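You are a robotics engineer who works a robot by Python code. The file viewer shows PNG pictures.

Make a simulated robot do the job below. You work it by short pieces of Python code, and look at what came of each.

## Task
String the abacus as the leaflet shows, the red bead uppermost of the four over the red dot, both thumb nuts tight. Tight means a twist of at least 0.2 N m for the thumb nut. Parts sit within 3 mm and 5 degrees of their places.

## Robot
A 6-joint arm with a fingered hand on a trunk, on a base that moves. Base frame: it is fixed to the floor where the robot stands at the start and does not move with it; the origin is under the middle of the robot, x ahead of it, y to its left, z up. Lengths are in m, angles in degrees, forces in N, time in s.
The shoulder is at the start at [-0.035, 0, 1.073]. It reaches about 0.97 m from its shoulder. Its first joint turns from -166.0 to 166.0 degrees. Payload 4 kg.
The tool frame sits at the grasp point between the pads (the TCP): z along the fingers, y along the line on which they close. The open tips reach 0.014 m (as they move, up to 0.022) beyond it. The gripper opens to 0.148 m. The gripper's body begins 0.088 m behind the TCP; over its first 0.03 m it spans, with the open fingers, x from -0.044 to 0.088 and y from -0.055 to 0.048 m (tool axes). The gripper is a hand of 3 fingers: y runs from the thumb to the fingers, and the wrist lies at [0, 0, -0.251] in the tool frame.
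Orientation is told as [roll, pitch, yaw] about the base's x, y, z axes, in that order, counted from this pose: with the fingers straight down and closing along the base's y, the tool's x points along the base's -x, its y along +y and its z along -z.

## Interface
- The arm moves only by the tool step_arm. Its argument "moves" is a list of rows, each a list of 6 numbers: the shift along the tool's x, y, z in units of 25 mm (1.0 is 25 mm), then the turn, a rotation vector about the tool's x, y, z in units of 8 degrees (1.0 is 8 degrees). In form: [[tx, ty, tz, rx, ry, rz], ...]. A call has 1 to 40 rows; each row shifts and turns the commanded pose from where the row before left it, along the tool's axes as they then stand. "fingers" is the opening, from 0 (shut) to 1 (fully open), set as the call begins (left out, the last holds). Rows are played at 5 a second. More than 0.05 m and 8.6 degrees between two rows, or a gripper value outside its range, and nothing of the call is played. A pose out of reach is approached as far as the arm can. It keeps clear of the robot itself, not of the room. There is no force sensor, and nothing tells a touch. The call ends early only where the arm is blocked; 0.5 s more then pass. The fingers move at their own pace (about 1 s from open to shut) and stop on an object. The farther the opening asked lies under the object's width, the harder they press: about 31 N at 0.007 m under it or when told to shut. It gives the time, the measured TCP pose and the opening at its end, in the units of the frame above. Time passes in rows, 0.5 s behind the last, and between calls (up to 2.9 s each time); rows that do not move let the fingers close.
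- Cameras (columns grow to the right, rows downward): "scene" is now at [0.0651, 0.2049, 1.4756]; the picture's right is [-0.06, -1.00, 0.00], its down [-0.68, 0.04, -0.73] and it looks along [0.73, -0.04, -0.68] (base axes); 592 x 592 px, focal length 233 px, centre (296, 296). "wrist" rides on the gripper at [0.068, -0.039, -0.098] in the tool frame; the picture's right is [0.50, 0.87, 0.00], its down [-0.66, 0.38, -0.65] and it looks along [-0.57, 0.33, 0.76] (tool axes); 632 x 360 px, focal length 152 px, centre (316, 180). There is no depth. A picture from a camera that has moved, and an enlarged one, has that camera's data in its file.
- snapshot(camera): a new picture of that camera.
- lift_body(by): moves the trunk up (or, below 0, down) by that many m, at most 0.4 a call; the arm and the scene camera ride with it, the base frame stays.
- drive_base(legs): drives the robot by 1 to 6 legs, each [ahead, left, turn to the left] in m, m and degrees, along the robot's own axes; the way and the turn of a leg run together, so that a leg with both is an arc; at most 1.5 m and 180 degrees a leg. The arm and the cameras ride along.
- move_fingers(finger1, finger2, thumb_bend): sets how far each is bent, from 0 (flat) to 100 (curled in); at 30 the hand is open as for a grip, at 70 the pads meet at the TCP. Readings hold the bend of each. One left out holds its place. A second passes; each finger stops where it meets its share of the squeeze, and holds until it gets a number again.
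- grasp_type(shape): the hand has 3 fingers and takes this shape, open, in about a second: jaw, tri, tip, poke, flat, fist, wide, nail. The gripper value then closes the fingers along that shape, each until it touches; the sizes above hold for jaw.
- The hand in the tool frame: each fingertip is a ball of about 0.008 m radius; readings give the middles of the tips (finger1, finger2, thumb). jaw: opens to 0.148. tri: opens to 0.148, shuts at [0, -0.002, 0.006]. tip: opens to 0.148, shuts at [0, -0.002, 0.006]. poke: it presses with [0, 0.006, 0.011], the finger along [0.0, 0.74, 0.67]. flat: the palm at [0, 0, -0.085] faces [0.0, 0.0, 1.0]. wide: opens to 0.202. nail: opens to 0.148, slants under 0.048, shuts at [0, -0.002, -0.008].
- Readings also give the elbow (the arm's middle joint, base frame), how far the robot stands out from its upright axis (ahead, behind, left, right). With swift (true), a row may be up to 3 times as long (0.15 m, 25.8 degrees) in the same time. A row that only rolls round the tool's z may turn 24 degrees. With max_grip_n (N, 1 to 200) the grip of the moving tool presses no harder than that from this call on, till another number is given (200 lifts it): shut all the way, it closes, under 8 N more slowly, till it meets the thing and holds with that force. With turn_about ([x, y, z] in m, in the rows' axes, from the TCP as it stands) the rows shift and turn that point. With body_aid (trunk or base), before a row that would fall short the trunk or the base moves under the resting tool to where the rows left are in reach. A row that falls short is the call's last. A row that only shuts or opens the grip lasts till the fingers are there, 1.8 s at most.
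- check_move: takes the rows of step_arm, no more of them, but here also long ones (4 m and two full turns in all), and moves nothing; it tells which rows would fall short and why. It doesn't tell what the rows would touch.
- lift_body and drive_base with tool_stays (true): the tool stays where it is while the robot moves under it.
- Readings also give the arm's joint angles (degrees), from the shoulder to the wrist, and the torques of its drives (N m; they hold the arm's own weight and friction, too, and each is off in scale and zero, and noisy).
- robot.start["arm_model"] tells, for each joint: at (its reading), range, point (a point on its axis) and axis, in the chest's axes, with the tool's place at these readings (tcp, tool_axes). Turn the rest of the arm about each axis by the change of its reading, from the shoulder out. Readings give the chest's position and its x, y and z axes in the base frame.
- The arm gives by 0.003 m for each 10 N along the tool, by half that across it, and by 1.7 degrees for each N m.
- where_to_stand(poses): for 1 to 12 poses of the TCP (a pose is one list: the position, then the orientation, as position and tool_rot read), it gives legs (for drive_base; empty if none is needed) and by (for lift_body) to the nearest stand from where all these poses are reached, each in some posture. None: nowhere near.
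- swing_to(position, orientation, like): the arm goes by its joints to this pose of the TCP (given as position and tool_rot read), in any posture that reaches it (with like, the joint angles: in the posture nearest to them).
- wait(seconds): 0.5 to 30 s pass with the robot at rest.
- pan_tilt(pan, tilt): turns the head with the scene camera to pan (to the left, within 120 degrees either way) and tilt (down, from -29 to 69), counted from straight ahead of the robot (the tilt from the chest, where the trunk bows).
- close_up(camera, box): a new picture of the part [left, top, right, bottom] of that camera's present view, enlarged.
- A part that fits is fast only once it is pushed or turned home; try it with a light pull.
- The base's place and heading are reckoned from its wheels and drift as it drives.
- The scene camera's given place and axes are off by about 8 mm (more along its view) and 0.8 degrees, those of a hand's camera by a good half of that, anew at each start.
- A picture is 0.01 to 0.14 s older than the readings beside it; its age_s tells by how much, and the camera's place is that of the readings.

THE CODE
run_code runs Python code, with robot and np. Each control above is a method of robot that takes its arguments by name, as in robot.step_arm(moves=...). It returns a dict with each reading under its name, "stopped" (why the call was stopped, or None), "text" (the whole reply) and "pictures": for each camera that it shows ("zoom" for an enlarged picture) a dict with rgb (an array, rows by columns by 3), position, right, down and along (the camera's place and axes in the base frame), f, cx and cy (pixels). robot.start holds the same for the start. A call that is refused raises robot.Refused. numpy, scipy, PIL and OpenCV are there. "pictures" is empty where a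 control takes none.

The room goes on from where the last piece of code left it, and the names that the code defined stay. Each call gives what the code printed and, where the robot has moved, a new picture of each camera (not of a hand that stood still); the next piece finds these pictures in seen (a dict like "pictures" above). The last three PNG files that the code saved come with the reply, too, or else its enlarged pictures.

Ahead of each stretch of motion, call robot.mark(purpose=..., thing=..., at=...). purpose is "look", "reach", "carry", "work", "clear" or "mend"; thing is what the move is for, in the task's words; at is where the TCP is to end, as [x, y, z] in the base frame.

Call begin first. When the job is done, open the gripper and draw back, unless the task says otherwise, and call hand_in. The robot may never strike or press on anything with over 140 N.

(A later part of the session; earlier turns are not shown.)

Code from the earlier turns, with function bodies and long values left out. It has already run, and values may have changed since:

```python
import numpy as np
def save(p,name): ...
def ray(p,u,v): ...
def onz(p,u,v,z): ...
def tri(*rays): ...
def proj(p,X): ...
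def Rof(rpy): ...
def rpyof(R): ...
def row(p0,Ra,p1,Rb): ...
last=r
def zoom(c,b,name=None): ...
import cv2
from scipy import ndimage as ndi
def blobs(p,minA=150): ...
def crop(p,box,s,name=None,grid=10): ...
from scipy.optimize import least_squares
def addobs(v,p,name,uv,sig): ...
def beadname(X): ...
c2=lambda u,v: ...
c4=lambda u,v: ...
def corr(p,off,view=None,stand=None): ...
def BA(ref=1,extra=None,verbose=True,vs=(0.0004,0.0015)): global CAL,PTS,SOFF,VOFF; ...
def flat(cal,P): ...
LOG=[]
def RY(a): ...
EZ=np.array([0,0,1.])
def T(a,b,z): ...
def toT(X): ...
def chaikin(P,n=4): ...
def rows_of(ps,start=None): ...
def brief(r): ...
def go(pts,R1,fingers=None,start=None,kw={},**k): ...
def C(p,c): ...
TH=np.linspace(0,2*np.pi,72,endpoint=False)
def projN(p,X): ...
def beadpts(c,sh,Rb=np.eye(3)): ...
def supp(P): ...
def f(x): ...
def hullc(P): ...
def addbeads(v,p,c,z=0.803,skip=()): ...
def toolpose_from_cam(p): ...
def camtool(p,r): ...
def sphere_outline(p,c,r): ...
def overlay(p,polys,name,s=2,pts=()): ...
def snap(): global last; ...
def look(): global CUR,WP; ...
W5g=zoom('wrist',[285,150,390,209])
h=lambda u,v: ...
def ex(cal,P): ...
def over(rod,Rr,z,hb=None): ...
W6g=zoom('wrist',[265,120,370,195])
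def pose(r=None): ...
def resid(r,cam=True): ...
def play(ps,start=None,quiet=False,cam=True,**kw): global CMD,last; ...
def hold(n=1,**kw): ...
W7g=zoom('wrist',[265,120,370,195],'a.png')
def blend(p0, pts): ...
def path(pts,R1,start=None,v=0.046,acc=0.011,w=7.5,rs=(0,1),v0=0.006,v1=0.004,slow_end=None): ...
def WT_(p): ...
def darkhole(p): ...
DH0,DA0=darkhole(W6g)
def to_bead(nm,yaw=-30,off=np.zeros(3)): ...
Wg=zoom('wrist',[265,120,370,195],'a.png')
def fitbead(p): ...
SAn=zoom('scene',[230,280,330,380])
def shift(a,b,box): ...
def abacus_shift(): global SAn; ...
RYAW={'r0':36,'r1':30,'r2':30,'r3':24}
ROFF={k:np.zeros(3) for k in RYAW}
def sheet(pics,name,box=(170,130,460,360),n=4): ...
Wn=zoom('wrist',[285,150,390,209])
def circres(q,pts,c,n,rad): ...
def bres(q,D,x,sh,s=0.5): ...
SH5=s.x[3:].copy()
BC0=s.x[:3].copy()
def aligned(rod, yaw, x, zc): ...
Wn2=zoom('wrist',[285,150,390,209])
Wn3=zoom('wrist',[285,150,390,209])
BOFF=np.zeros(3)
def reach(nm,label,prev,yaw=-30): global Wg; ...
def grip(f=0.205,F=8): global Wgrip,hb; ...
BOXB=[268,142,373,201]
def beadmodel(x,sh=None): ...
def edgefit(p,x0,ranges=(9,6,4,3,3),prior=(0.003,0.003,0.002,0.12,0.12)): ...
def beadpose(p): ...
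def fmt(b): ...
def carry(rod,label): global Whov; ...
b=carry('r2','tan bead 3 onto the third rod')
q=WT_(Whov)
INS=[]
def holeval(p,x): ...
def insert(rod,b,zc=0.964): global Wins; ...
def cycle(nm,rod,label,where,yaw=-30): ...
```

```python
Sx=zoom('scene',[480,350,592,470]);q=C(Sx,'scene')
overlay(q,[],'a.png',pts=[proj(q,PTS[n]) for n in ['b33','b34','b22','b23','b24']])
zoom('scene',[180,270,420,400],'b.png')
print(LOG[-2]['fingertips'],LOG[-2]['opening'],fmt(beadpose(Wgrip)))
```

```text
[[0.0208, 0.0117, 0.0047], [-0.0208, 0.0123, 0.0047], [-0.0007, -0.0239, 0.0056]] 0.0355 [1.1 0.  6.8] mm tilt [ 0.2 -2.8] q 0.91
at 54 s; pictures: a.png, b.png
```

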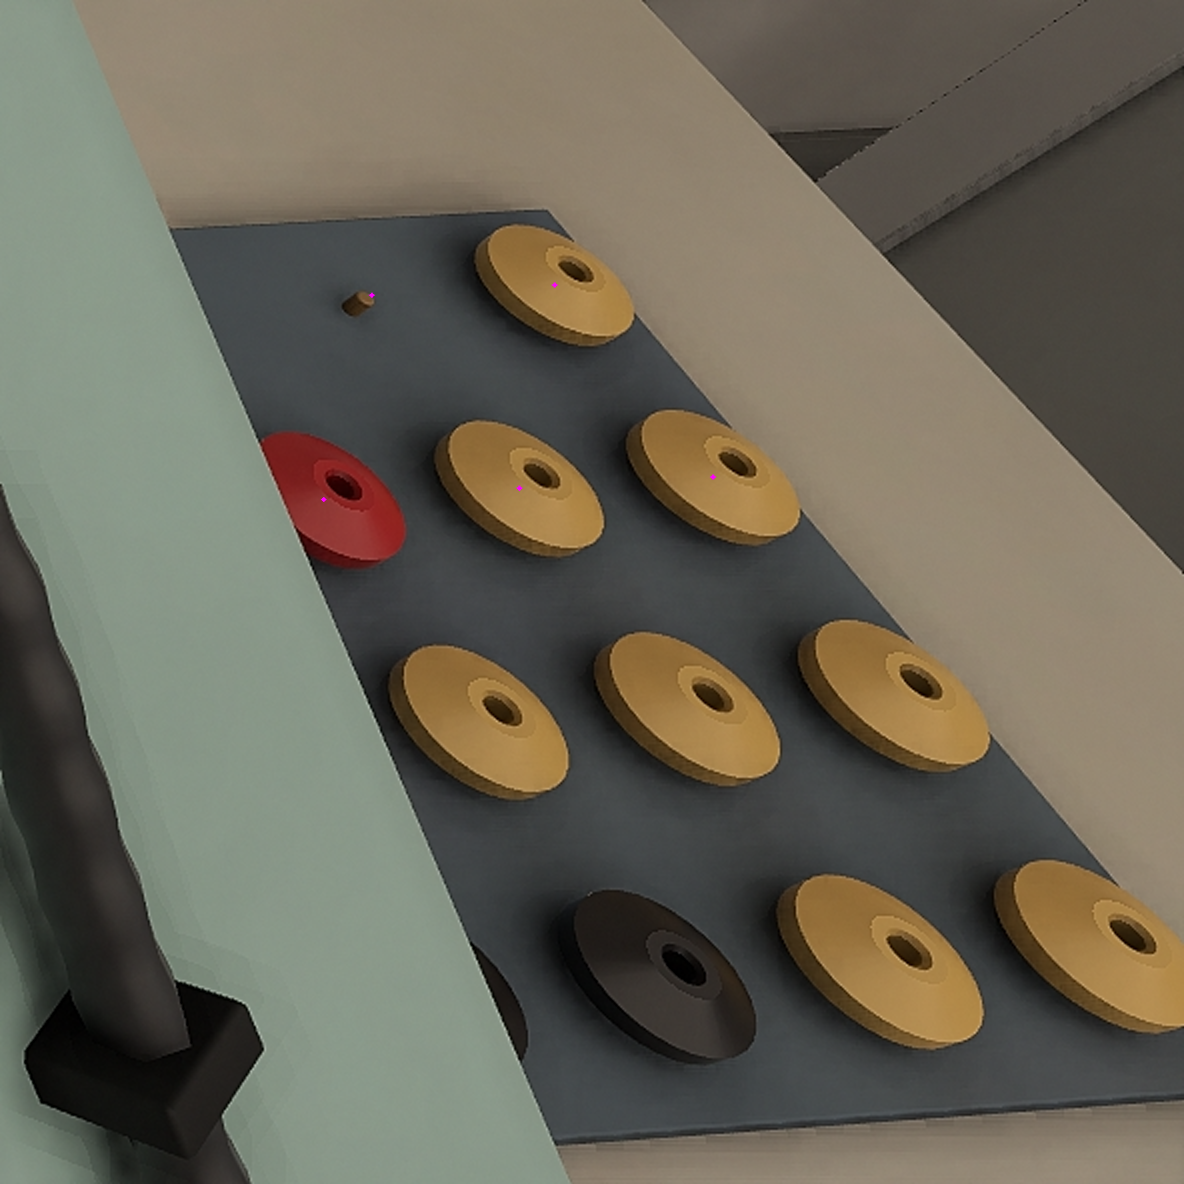

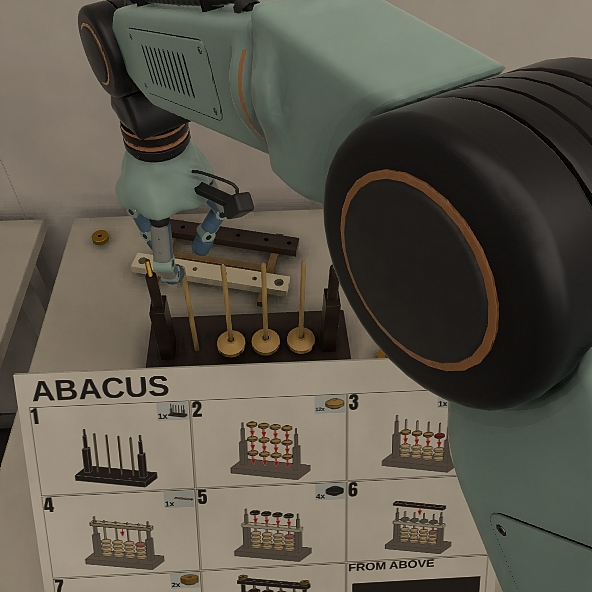

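```python
P,R=pose()
tg=T(0.64,-0.06,0.96)
robot.mark(purpose='mend',thing='tan bead 4, which slipped',at=[float(x) for x in tg])
r=play(path([(np.r_[P[:2],1.035],0.02,0.03),(T(0.728,0.10,1.03),0.12,0.10),tg],RY(-30),rs=(0.12,0.95)),fingers=0.37)
zoom('scene',[300,270,592,520],'a.png');overlay(WP,[],'b.png')
```

```text
t 58.1 pos [0.6392, 0.0692, 0.9598] T [ 0.6401 -0.0607  0.9598] rot [0.0, 0.3, -18.1] open 0.0538 bend [55.0, 55.0, 56.0] stop None
   res [[0.21, -0.72, -0.2, 0.09, 0.28, 0.3], [-0.69, -1.54, -0.63, 0.18, 0.19, 0.48]]
at 58 s; pictures: scene, wrist, a.png, b.png
```

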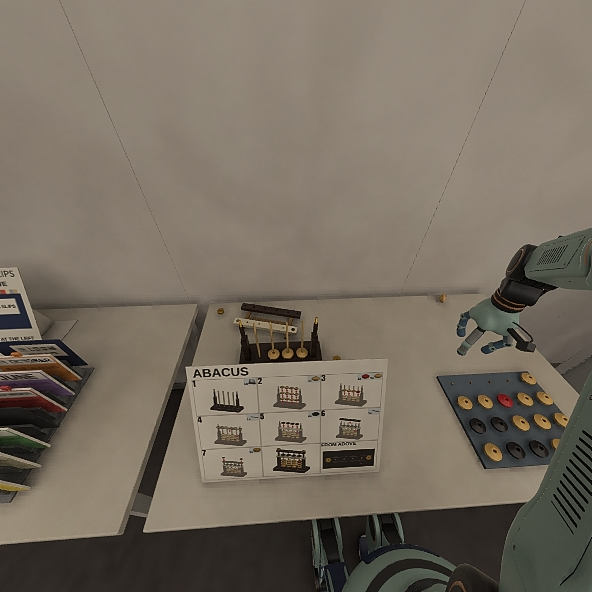

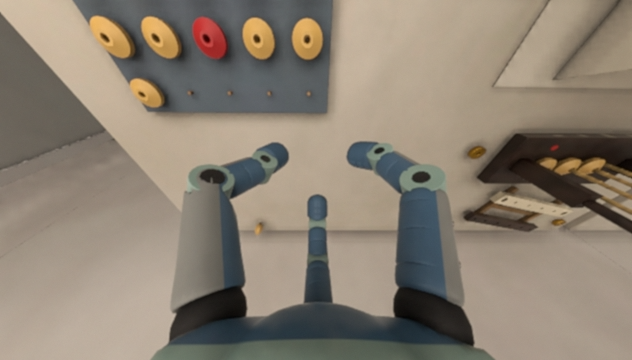

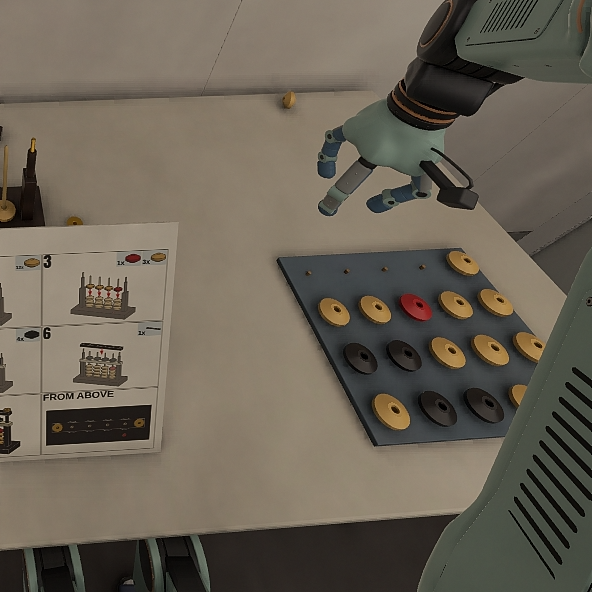

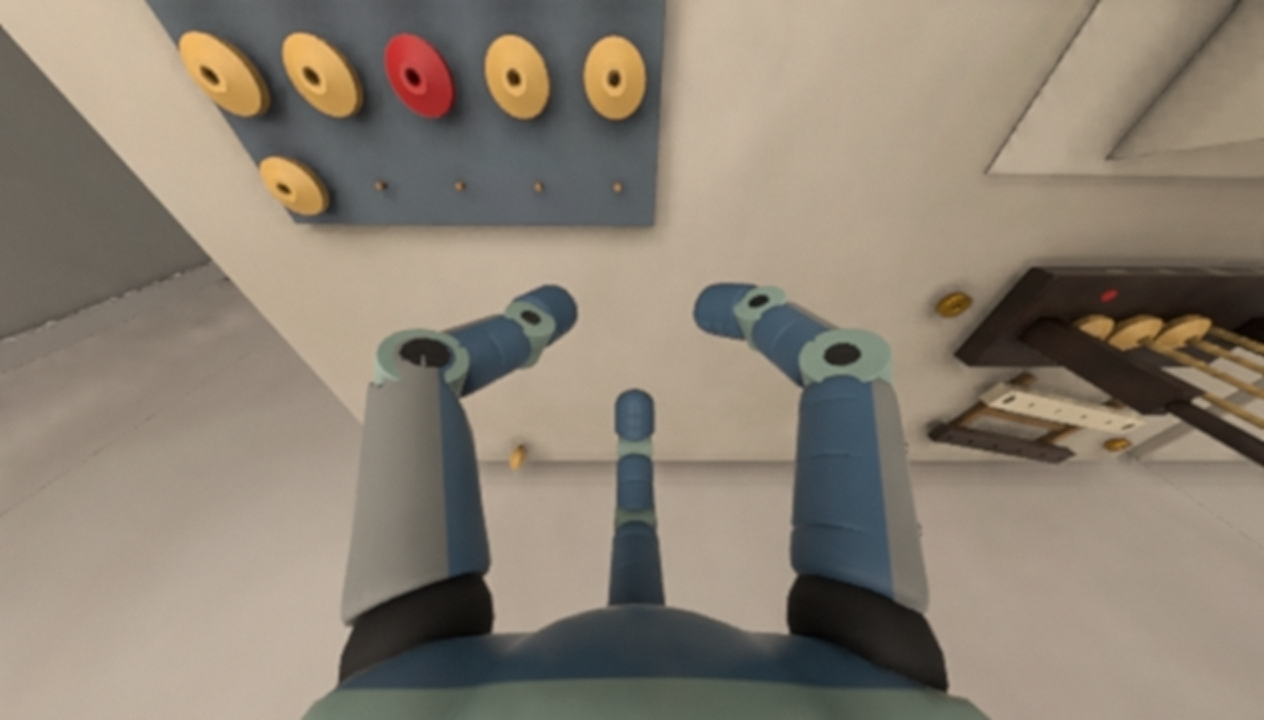

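```python
Sb=zoom('scene',[418,274,468,324],'a.png');Wb=zoom('wrist',[215,205,303,255],'b.png')
bs=max(blobs(Sb)[0],key=lambda x:x['A']);bw=max(blobs(Wb)[0],key=lambda x:x['A'])
X,e=tri(ray(C(Sb,'scene'),*bs['uv']),ray(C(Wb,'wrist'),*bw['uv']));print(X,toT(X),e,bs['e'],bw['e'])
print('age',Sb['age_s'],Wb['age_s'])
Sf=seen['scene']
for uv in [(208,304),(400,296),(477,292)]: print(toT(onz(C(Sf,'scene'),*uv,0.786)))
zoom('scene',[400,220,592,412],'c.png')
```

```text
[ 1.0017 -0.0333  0.7986] [ 0.9745 -0.2341  0.7986] [0.00035089746502894506, 0.0003508974650286225] ((289.9924011230469, 288.0523376464844), (73.98246002197266, 103.48419952392578), 18.900346755981445) ((314.859130859375, 169.6468048095703), (49.067386627197266, 90.3082275390625), 19.488128662109375)
age 0.021 0.031
[1.0046 0.7523 0.786 ]
[ 1.0114 -0.0687  0.786 ]
[ 1.0194 -0.4219  0.786 ]
at 58 s; pictures: a.png, b.png, c.png
```

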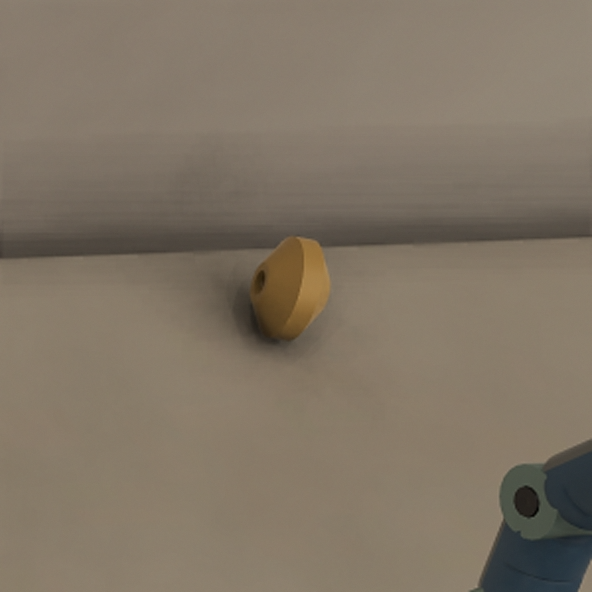

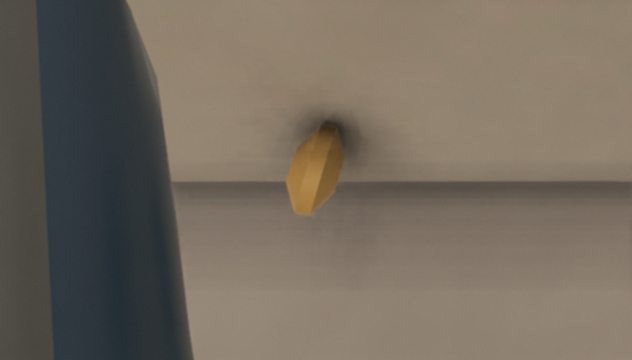

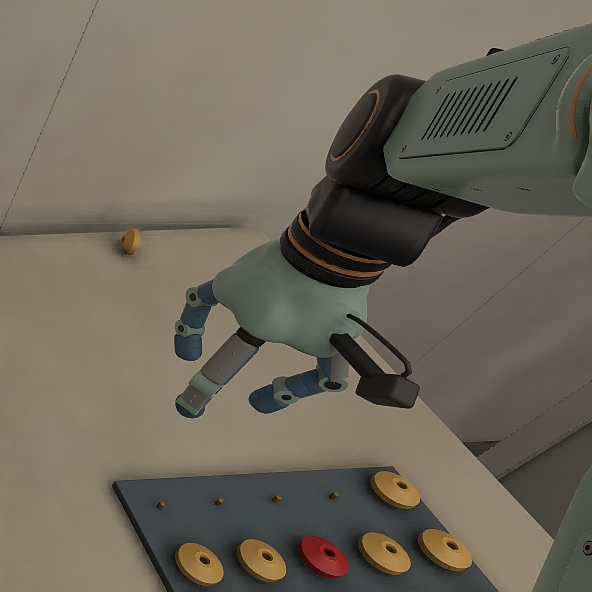

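```python
STRAY=X.copy()
Wem=Whov
im=np.asarray(Wem['rgb']).astype(float);m=(im[...,2]-im[...,0]>14)&(im[...,2]>im[...,1]+3)
m=ndi.binary_opening(m,iterations=2);lab,n=ndi.label(m)
q=WT_(Wem)
seeds={'thumb':(170,110),'f1':(430,110),'f2':(298,300)};az={'thumb':-90,'f1':30,'f2':150}
conts={k:np.argwhere(lab==lab[v,u])[:,::-1]+.5 for k,(u,v) in seeds.items()}
def fingerpts(k,x,i):
    al,Rc,rf,zc=x[:4];rho=x[4+i];a=np.radians(az[k]);er=np.array([np.cos(a),np.sin(a),0]);et=np.array([-er[1],er[0],0])
    ax=-er*np.sin(al)+EZ*np.cos(al);b=np.cross(ax,et);c=er*rho+EZ*zc+np.r_[x[7:9],0]
    ring=np.outer(np.cos(TH),et)+np.outer(np.sin(TH),b)
    return np.vstack([c+ring*(Rc-rf+rf*np.cos(t))+ax*rf*np.sin(t) for t in np.linspace(0,np.pi/2,10)]+[c+ring*Rc-ax*0.008])
dirs={'thumb':np.arange(-95,41,5),'f1':np.arange(115,261,5),'f2':np.arange(-178,-1,6)}
def f(x):
    out=[]
    for i,k in enumerate(seeds):
        D=np.c_[np.cos(np.radians(dirs[k])),np.sin(np.radians(dirs[k]))]
        out.append((projN(q,fingerpts(k,x,i))@D.T).max(0)-(conts[k]@D.T).max(0)-0.5)
    return np.r_[np.concatenate(out),(x[4:7]-x[4:7].mean())/0.0002]
s=least_squares(f,[0.6,0.01,0.007,0.005,0.024,0.024,0.024,0,0],x_scale=[.05]+[1e-3]*8,loss='soft_l1');FX=s.x
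print(np.degrees(s.x[0]),s.x[1:]*1000,np.std(s.fun))
Pp=fingerpts('thumb',np.r_[s.x[:7],0,0],0);i=Pp[:,1].argmax();print('innermost',Pp[i]*1000,'lowest',Pp[Pp[:,2].argmax()]*1000)
overlay(q,[cv2.convexHull(projN(q,fingerpts(k,s.x,i)).astype(np.float32))[:,0] for i,k in enumerate(seeds)],'a.png')
```

```text
34.39988466726821 [  1.6465   1.342  -81.6173   4.2718   4.2107   4.195   58.4886 -34.1572] 0.9614611904107965
innermost [  0.      -2.6825 -81.8923] lowest [  0.      -4.4201 -80.1072]
at 58 s; pictures: a.png
```

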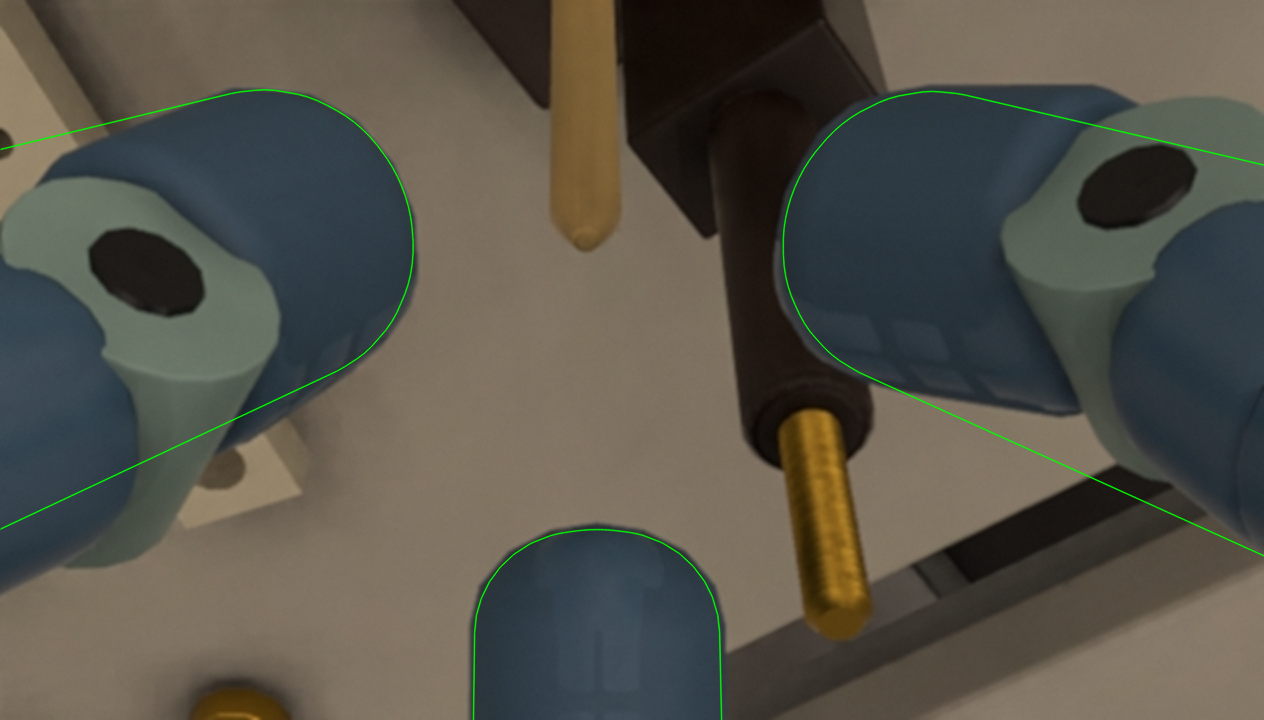

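```python
f2=lambda x:np.r_[f(x),(x[7:9]-[0.0004,0.0002])/0.00002]
s=least_squares(f2,[0.6,0.01,0.007,0.005,0.024,0.024,0.024,0,0],x_scale=[.05]+[1e-3]*8,loss='soft_l1');FX=s.x
print(np.degrees(s.x[0]),s.x[1:]*1000,np.std(s.fun))
Pp=fingerpts('thumb',np.r_[s.x[:7],0,0],0);i=Pp[:,1].argmax();print('innermost',Pp[i]*1000,'lowest',Pp[Pp[:,2].argmax()]*1000)
overlay(q,[cv2.convexHull(projN(q,fingerpts(k,s.x,i)).astype(np.float32))[:,0] for i,k in enumerate(seeds)],'a.png')
for l in LOG: print(l['clock'],l['opening'],l['bend'],np.round(np.hypot(*np.array(l['fingertips'])[:,:2].T)*1000,1),np.array(l['fingertips'])[:,2]*1000)
```

```text
34.39125054687948 [ 9.9788  8.5638  4.7234 25.6599 25.6903 25.5826  0.4151  0.7536] 3.0694802289457312
innermost [  0.     -15.9536   3.2685] lowest [  0.     -26.1719  14.0613]
5.7 0.0522 [56.0, 56.0, 56.0] [33.2 33.9 33.6] [6.2 5.9 5.1]
7.0 0.0522 [56.0, 56.0, 56.0] [33.2 33.9 33.6] [6.2 5.9 5.1]
8.1 0.0328 [61.0, 61.0, 61.0] [24.4 25.9 23.5] [6.  6.4 5.5]
11.6 0.0318 [62.0, 62.0, 61.0] [23.2 24.4 23.2] [6.1 5.3 6.4]
13.2 0.0318 [62.0, 62.0, 61.0] [23.2 24.4 23.2] [6.1 5.3 6.4]
14.9 0.032 [62.0, 62.0, 62.0] [23.4 24.4 24.3] [5.  5.3 5.9]
20.1 0.0535 [56.0, 56.0, 56.0] [34.7 34.9 34.5] [5.8 6.6 6.6]
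21.6 0.0316 [61.0, 61.0, 62.0] [25.7 25.3 21.8] [5.4 6.1 5.8]
25.9 0.0289 [63.0, 60.0, 64.0] [22.2 25.7 19.4] [3.8 5.6 6. ]
26.8 0.0285 [64.0, 61.0, 64.0] [21.  25.4 20. ] [3.6 6.4 5.9]
28.2 0.0297 [64.0, 61.0, 63.0] [20.8 26.  18.7] [3.8 5.8 5.1]
33.8 0.0551 [56.0, 55.0, 55.0] [34.2 36.1 34.8] [6.4 5.3 6.4]
35.0 0.0351 [62.0, 62.0, 60.0] [24.2 23.9 24.1] [5.4 4.6 4.7]
40.1 0.0349 [62.0, 62.0, 60.0] [22.9 23.1 24.1] [5.  5.3 4.7]
41.2 0.0353 [63.0, 62.0, 60.0] [21.5 23.1 24.8] [4.5 5.3 4.9]
47.4 0.0548 [55.0, 55.0, 55.0] [34.8 34.3 34.9] [6.3 5.9 5.4]
48.7 0.0355 [62.0, 62.0, 61.0] [23.9 24.2 23.9] [4.7 4.7 5.6]
54.0 0.0298 [62.0, 62.0, 62.0] [24.  23.2 22.9] [6.6 5.7 5.2]
58.1 0.0538 [55.0, 55.0, 56.0] [35.7 35.8 35.6] [5.8 5.9 6. ]
at 58 s; pictures: a.png
```

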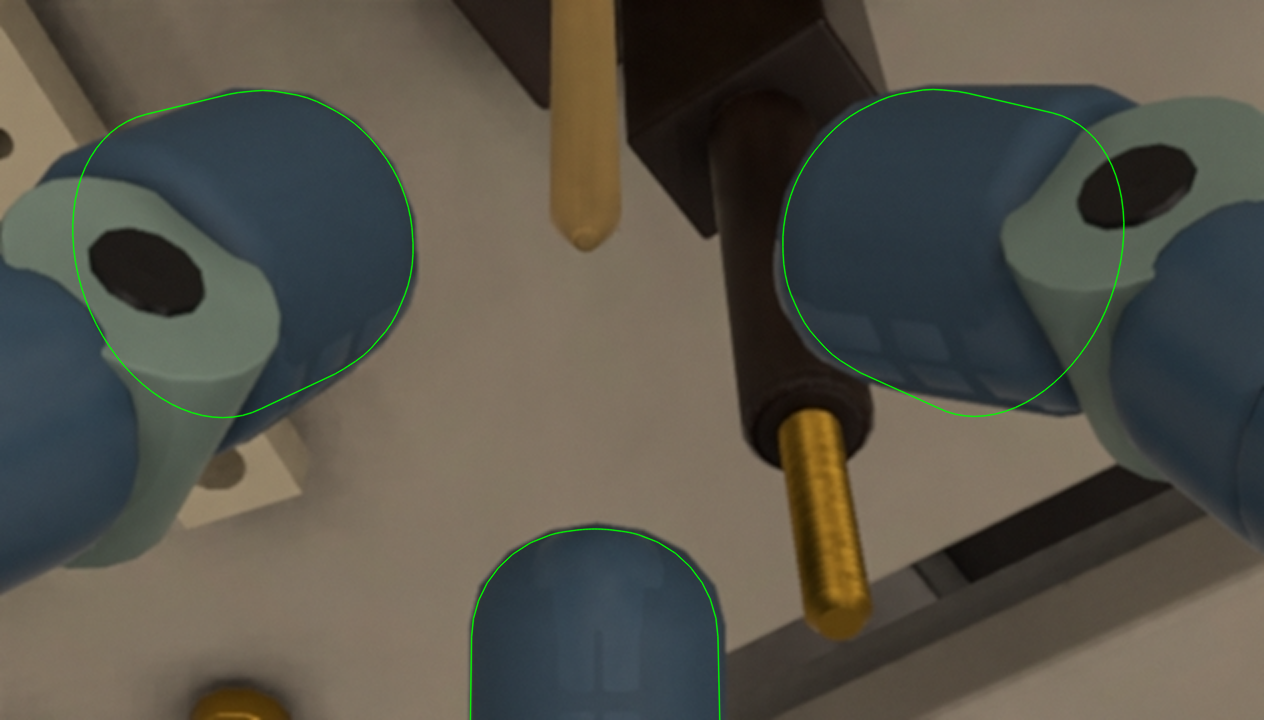

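```python
GZ=0.8072;BOFF[2]=0
BT=np.array([0.0004,0.0004,0.0049])
OPEN=0.34
def reach(nm,label,yaw=-30,ps=None,purpose='reach'):
    global Wg
    ps=ps or to_bead(nm,yaw,BOFF)
    robot.mark(purpose=purpose,thing=label,at=[float(x) for x in ps[-1][0]])
    r=play(ps,fingers=OPEN,quiet=True);Wg=zoom('wrist',BOXB);bp=beadpose(Wg)
    print('at',nm,fmt(bp),'res',r['e'].round(2),'abacus',[s[0].tolist() for s in abacus_shift()][:2])
    assert not r['stopped']
    e=bp[0][:3]-BT
    assert bp[1]>0.6 and np.linalg.norm(e)<0.004,'bead off'
    d=RY(yaw)@e;BOFF[:]+=0.7*d
    if np.linalg.norm(e[:2])>0.0013 or abs(e[2])>0.0008: play([(CMD[0]+d,CMD[1])],quiet=True,cam=False);print('  trimmed',(d*1000).round(1))
def tipinfo(r): return 'rho %s z %s'%(np.round(np.hypot(*np.array(r['fingertips'])[:,:2].T)*1000,1),np.array(r['fingertips'])[:,2]*1000)
def grip(F=3):
    global Wgrip
    r=hold(1,fingers=0.0,max_grip_n=F,quiet=True,cam=False)
    Wgrip=zoom('wrist',BOXB);bp=beadpose(Wgrip)
    print(' grip t',r['clock'],'open',r['opening'],fmt(bp),tipinfo(r))
    assert 0.029<r['opening']<0.040 and not r['stopped']
    return bp
def lift():
    global Wl
    P,R=pose();r=play([(P+[0,0,0.003],R),(P+[0,0,0.008],R),(P+[0,0,0.014],R)],quiet=True,cam=False)
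    Wl=zoom('wrist',BOXB);bp=beadpose(Wl);print(' lift t',r['clock'],'open',r['opening'],fmt(bp),tipinfo(r));return bp
b=np.r_[PTS['b34'][:2],GZ]+BOFF
reach('b34','tan bead 4',ps=path([(np.r_[b[:2],0.885],0.14,0.05),b],RY(-30),slow_end=(0.015,0.010)))
print(last['clock']);bp=grip()
if np.degrees(np.hypot(*bp[0][3:]))<2.5: bp=lift()
sheet([Wg,Wgrip,Wl],'a.png',box=(110,30,470,340))
```

```text
at b34 [0.5 0.5 4.8] mm tilt [-0.2  0.3] q 0.88 res [ 0.94 -0.43 -1.64  0.07  0.31  0.36] abacus [[-0.11, -0.02], [-0.18, 0.15]]
60.8
 grip t 62.2 open 0.0338 [0.7 0.8 5.6] mm tilt [-0.8  0.4] q 0.87 rho [24.4 25.5 23.4] z [6.  6.  5.6]
 lift t 63.2 open 0.0337 [0.5 0.7 5.7] mm tilt [-1.2  0.2] q 0.84 rho [24.4 25.5 23.4] z [6.  6.  5.6]
at 63 s; pictures: scene, wrist, a.png
```

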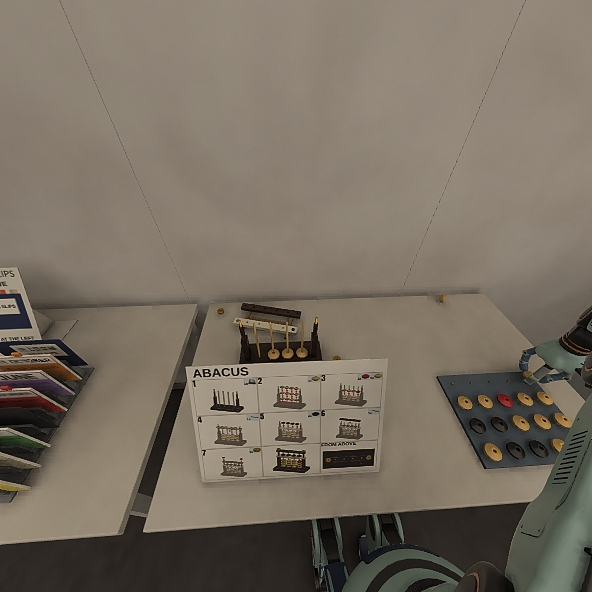

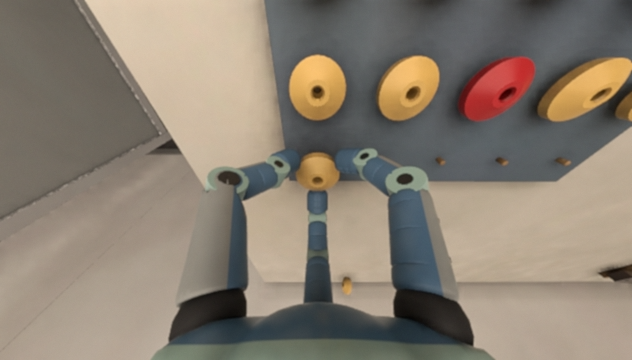

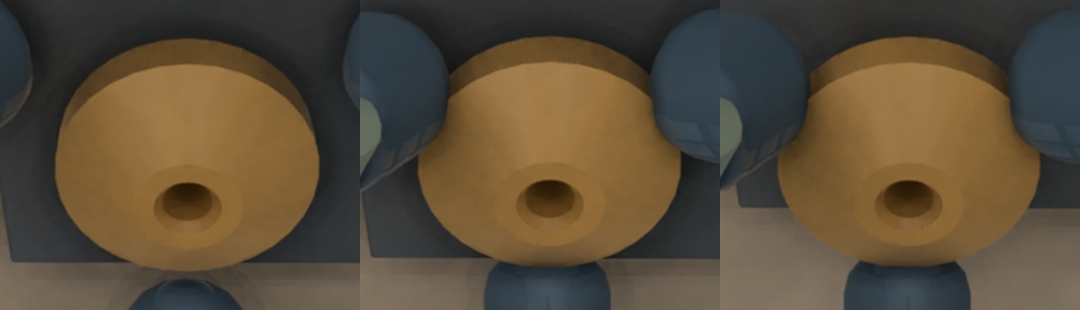

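```python
def carry(rod,label,pre=True):
    global Whov
    P,R=pose();Rr=RY(RYAW[rod]);tg=over(rod,Rr,1.003)+ROFF[rod]
    pre=[(P+[0,0,0.003],R),(P+[0,0,0.009],R),(P+[0,0,0.018],R)] if pre else []
    pts=[(np.r_[P[:2],0.885],0.05,0.14),(T(0.728,0.10,1.03),0.16,0.12),(np.r_[tg[:2],1.03],0.03,0.02),tg]
    ps=pre+path(pts,Rr,start=pre[-1] if pre else None,v0=0.008,rs=(0.08,0.85),slow_end=(0.01,0.012))
    robot.mark(purpose='carry',thing=label,at=[float(tg[0]),float(tg[1]),0.9695])
    r=play(ps,quiet=True);Whov=zoom('wrist',BOXB);b=beadpose(Whov)
    print(' hover',rod,'open',r['opening'],fmt(b),'res',r['e'].round(2),tipinfo(r))
    assert 0.027<r['opening']<0.040 and not r['stopped']
    return b
b=carry('r3','tan bead 4 onto the fourth rod',pre=False);insert('r3',b)
sheet([Whov,Wins],'a.png',box=(110,30,470,340));zoom('scene',[230,275,330,375],'b.png')
```

```text
hover r3 open 0.0337 [0.6 0.6 5.7] mm tilt [-0.1 -0.2] q 0.83 res [-1.03 -1.75 -0.71  0.09  0.16 -0.03] rho [24.4 24.  23.4] z [6.  5.  5.6]
 in r3 open 0.0331 res [-0.66 -0.96 -0.82  0.12  0.11 -0.03] dtq [ 0.45 -0.61  0.1  -0.06  0.01] moved [-0.3  0.   0.3] [-0.3  0.4] q 0.85 hole 35->90
at 70 s; pictures: scene, wrist, a.png, b.png
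```

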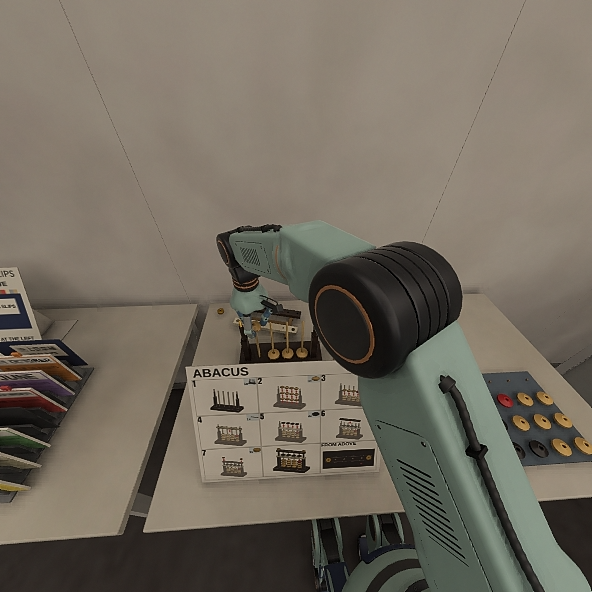

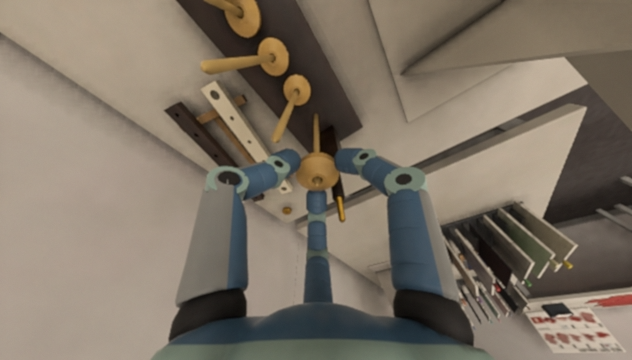

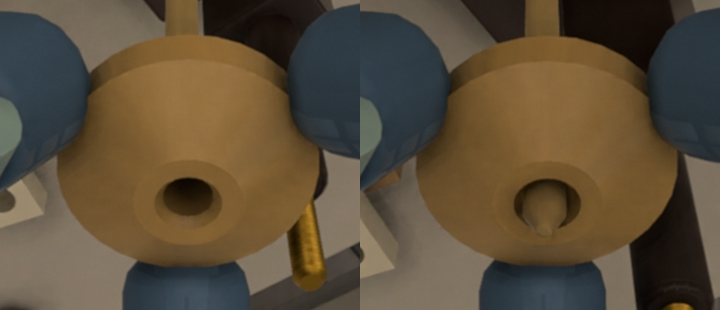

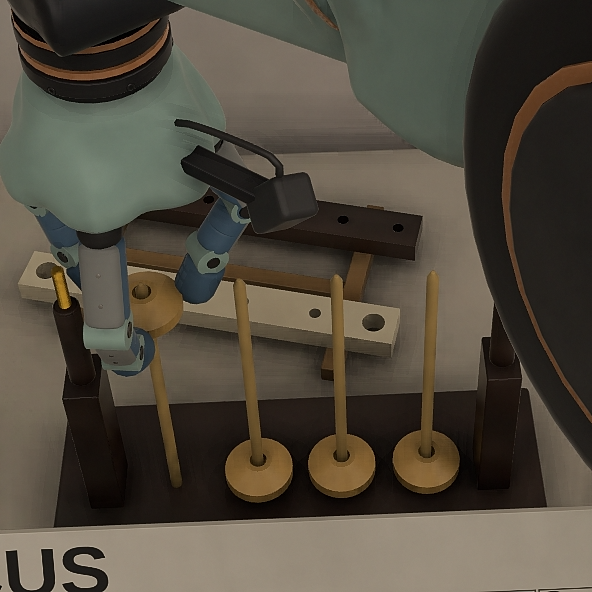

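```python
WHERE={'r0':'the rod over the red dot','r1':'the second rod','r2':'the third rod','r3':'the fourth rod'}
def cycle(nm,rod,label,yaw=-30,zc=0.964):
    reach(nm,label,yaw)
    bp=grip()
    ok=np.degrees(np.hypot(*bp[0][3:]))<2.0 and np.hypot(bp[0][0]-.0005,bp[0][1]-.0005)<0.0015 and bp[0][2]<0.0064
    assert ok,'grip doubtful'
    b=carry(rod,label+' onto '+WHERE[rod]);insert(rod,b,zc)
INS.clear()
cycle('b20','r0','tan bead 5');cycle('b21','r1','tan bead 6')
sheet(INS,'a.png',box=(110,30,470,340));save(SAn,'b.png')
```

```text
at b20 [-1.   1.4  6. ] mm tilt [-0.4  0.2] q 0.86 res [-1.19 -1.44 -0.76  0.04 -0.06  0.15] abacus [[-0.04, -0.02], [-0.06, 0.05]]
  trimmed [ 1.7  0.5 -1.1]
 grip t 77.2 open 0.0335 [0.2 1.2 3.8] mm tilt [-1.2  0. ] q 0.86 rho [24.  25.3 24.4] z [5.2 6.6 6.1]
 hover r0 open 0.033 [0.1 1.1 4.2] mm tilt [-1.1  0.4] q 0.84 res [-1.81 -0.6  -1.16  0.14  0.37 -0.11] rho [24.  24.8 24.4] z [5.2 5.9 6.1]
 in r0 open 0.0329 res [ 0.01 -1.09  0.3   0.18  0.36 -0.08] dtq [-0.58 -0.17  1.46 -0.06  0.48] moved [-0.4 -0.2 -0.4] [ 1.2 -0.6] q 0.83 hole 40->102
at b21 [-0.3  1.1  4.8] mm tilt [-0.2 -0. ] q 0.93 res [-2.1  -1.61 -0.83 -0.19  0.38  0.27] abacus [[-0.12, -0.02], [-0.2, 0.16]]
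 grip t 89.4 open 0.0345 [0.3 0.1 4.4] mm tilt [-0.5 -0.9] q 0.86 rho [24.3 25.  25.3] z [7.  6.1 6. ]
 hover r1 open 0.0347 [ 0.5 -0.2  4.3] mm tilt [-0.6 -0.6] q 0.83 res [-1.76 -0.2  -0.48  0.1   0.21 -0.1 ] rho [24.  24.6 25.3] z [5.4 4.9 6. ]
 in r1 open 0.0346 res [-0.92 -1.14 -0.28  0.19  0.25 -0.15] dtq [-0.83  0.26  0.57 -0.1   0.37] moved [-1.2 -0.1 -0.4] [ 1.4 -1. ] q 0.88 hole 39->91
at 95 s; pictures: scene, wrist, a.png, b.png
```

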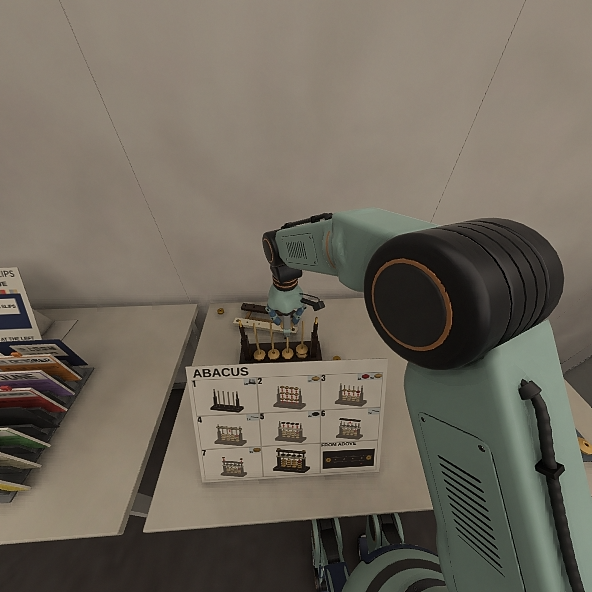

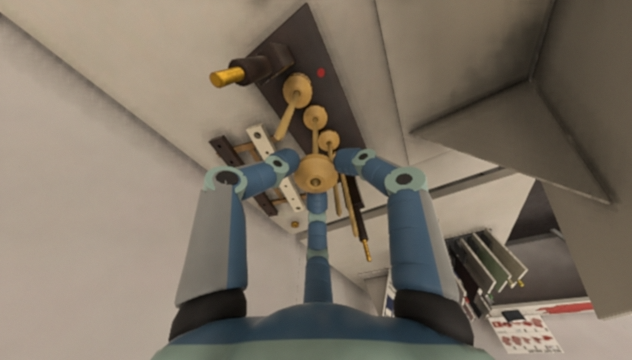

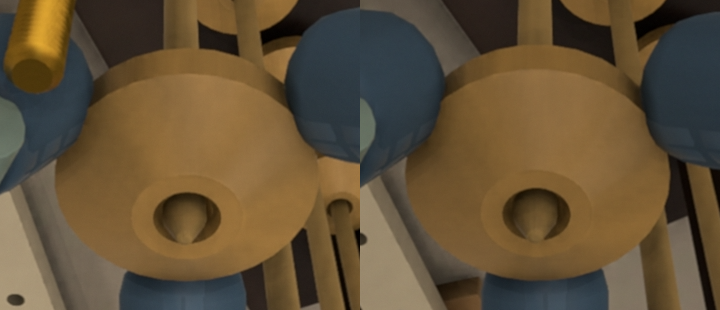

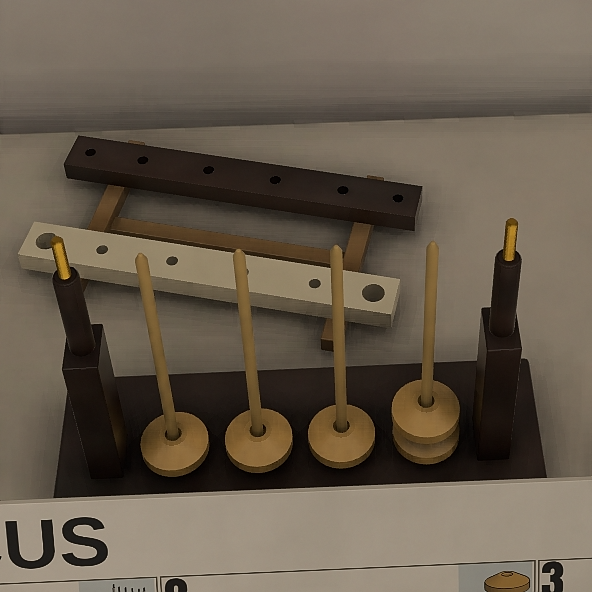

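```python
INS.clear()
cycle('b23','r2','tan bead 7');cycle('b24','r3','tan bead 8');cycle('b13','r0','tan bead 9')
sheet(INS,'a.png',box=(110,30,470,340));save(SAn,'b.png');print(ROFF,BOFF)
```

```text
at b23 [ 1.4 -0.3  5.3] mm tilt [-0.4  0.4] q 0.87 res [ 0.46 -2.08 -0.09  0.14  0.02  0.16] abacus [[-0.13, -0.04], [-0.17, 0.13]]
 grip t 102.9 open 0.0326 [ 1.  -0.2  5.1] mm tilt [ 0.1 -0.2] q 0.89 rho [24.3 24.5 25.1] z [6.1 5.5 6.2]
 hover r2 open 0.0328 [ 0.6 -0.3  5.3] mm tilt [-0.7 -0.1] q 0.83 res [ 0.16 -1.8   0.37  0.19  0.27 -0.03] rho [23.  23.3 25.1] z [6.5 6.1 6.2]
 in r2 open 0.0329 res [-1.18 -1.34 -0.02  0.18  0.28 -0.03] dtq [ 0.72  1.52  0.66 -0.22  0.52] moved [-0.6  0.2 -0.3] [ 0.1 -0.2] q 0.80 hole 38->86
at b24 [1.5 0.1 4.5] mm tilt [-0.4  0.2] q 0.93 res [ 0.17 -0.91 -0.48  0.02  0.09  0.07] abacus [[-0.15, -0.04], [-0.2, 0.14]]
 grip t 117.1 open 0.0324 [0.4 0.5 4.7] mm tilt [-0.9 -0.1] q 0.88 rho [24.4 24.7 24.3] z [5.  5.8 6.5]
 hover r3 open 0.0329 [-0.   0.9  4.9] mm tilt [-1.2  0.1] q 0.83 res [-1.14 -1.    1.28  0.1   0.24 -0.04] rho [24.4 25.9 24.3] z [5.  5.9 6.5]
 in r3 open 0.0322 res [-1.12 -1.19 -0.88  0.04  0.23 -0.04] dtq [-0.1  -1.17  0.16 -0.03  0.16] moved [ 0.3 -0.1  0. ] [0.7 0.3] q 0.87 hole 44->90
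at b13 [-0.5  0.5  6.8] mm tilt [-0.2  0.1] q 0.89 res [-0.98 -1.38  0.97 -0.04  0.41  0.01] abacus [[-0.01, -0.0], [-0.03, 0.03]]
  trimmed [ 0.8 -0.2 -1.9]
 grip t 132.6 open 0.0337 [1.4 0.8 3.9] mm tilt [-0.6  0.8] q 0.87 rho [24.9 24.5 23.6] z [5.1 5.5 5.7]
 hover r0 open 0.033 [1.4 0.6 4.1] mm tilt [-0.2  0.4] q 0.82 res [ 0.2  -2.28 -0.   -0.03  0.51 -0.26] rho [24.9 23.2 23.6] z [5.1 5.5 5.7]
 in r0 open 0.0335 res [ 0.34 -1.32  0.43  0.    0.25  0.01] dtq [-0.01 -0.29  0.18 -0.23  0.08] moved [-0.1  0.3 -0. ] [ 0.7 -0.5] q 0.84 hole 40->92
{'r0': array([0.001 , 0.0003, 0.    ]), 'r1': array([0.0018, 0.0005, 0.    ]), 'r2': array([0.002 , 0.0006, 0.    ]), 'r3': array([0.0018, 0.0004, 0.    ])} [ 0.0011  0.0009 -0.0019]
at 139 s; pictures: scene, wrist, a.png, b.png
```

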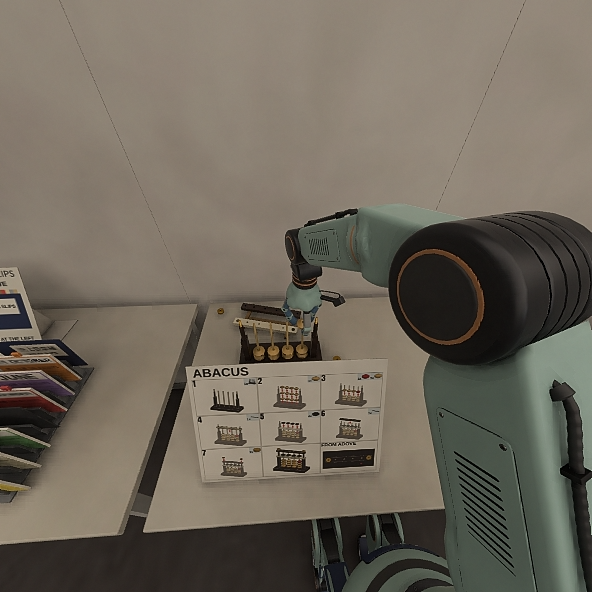

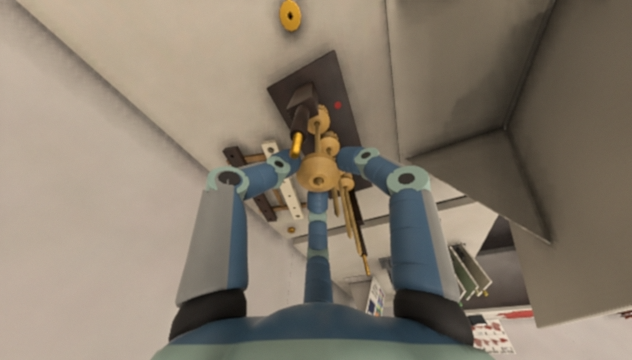

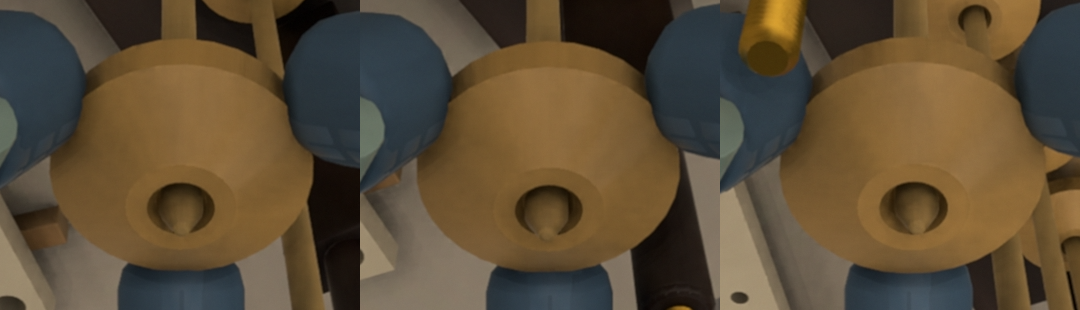

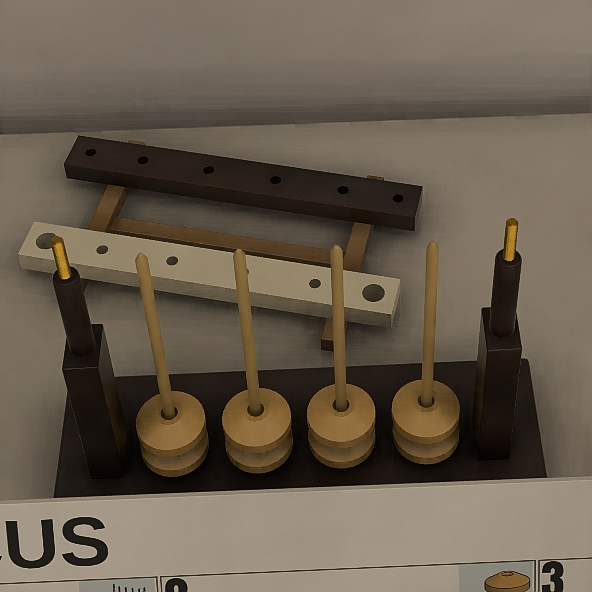

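```python
INS.clear();BOFF[:]=[0.0005,0.0009,-0.0011]
cycle('b14','r1','tan bead 10');cycle('b03','r2','tan bead 11');cycle('b04','r3','tan bead 12')
sheet(INS,'a.png',box=(110,30,470,340));save(SAn,'b.png');print(ROFF,BOFF)
```

```text
at b14 [-0.6  0.2  5.6] mm tilt [-0.2  0.3] q 0.85 res [-1.5  -0.84  0.41  0.04  0.19 -0.1 ] abacus [[0.06, 0.06], [0.04, -0.04]]
 grip t 146.4 open 0.0337 [-0.1  0.4  4.8] mm tilt [-0.3  1.4] q 0.84 rho [23.9 24.6 23.9] z [5.6 6.9 5.6]
 hover r1 open 0.032 [-2.7  2.5  5.2] mm tilt [-0.2  0.9] q 0.77 res [ 0.15 -0.99 -0.13 -0.02  0.15 -0.02] rho [22.2 24.2 21.8] z [5.1 5.6 4.8]
Traceback (most recent call last):
  File "code46", line 2, in <module>
    cycle('b14','r1','tan bead 10');cycle('b03','r2','tan bead 11');cycle('b04','r3','tan bead 12')
    ~~~~~^^^^^^^^^^^^^^^^^^^^^^^^^^
  File "code44", line 7, in cycle
    b=carry(rod,label+' onto '+WHERE[rod]);insert(rod,b,zc)
                                           ~~~~~~^^^^^^^^^^
  File "code36", line 14, in insert
    assert np.linalg.norm(p[:2]-CMD[0][:2])<0.0035 and b[1]>0.5,'large offset'
           ^^^^^^^^^^^^^^^^^^^^^^^^^^^^^^^^^^^^^^^^^^^^^^^^^^^^
AssertionError: large offset
at 152 s; pictures: scene, wrist, 244_zoom.png, 246_zoom.png, 249_zoom.png
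```

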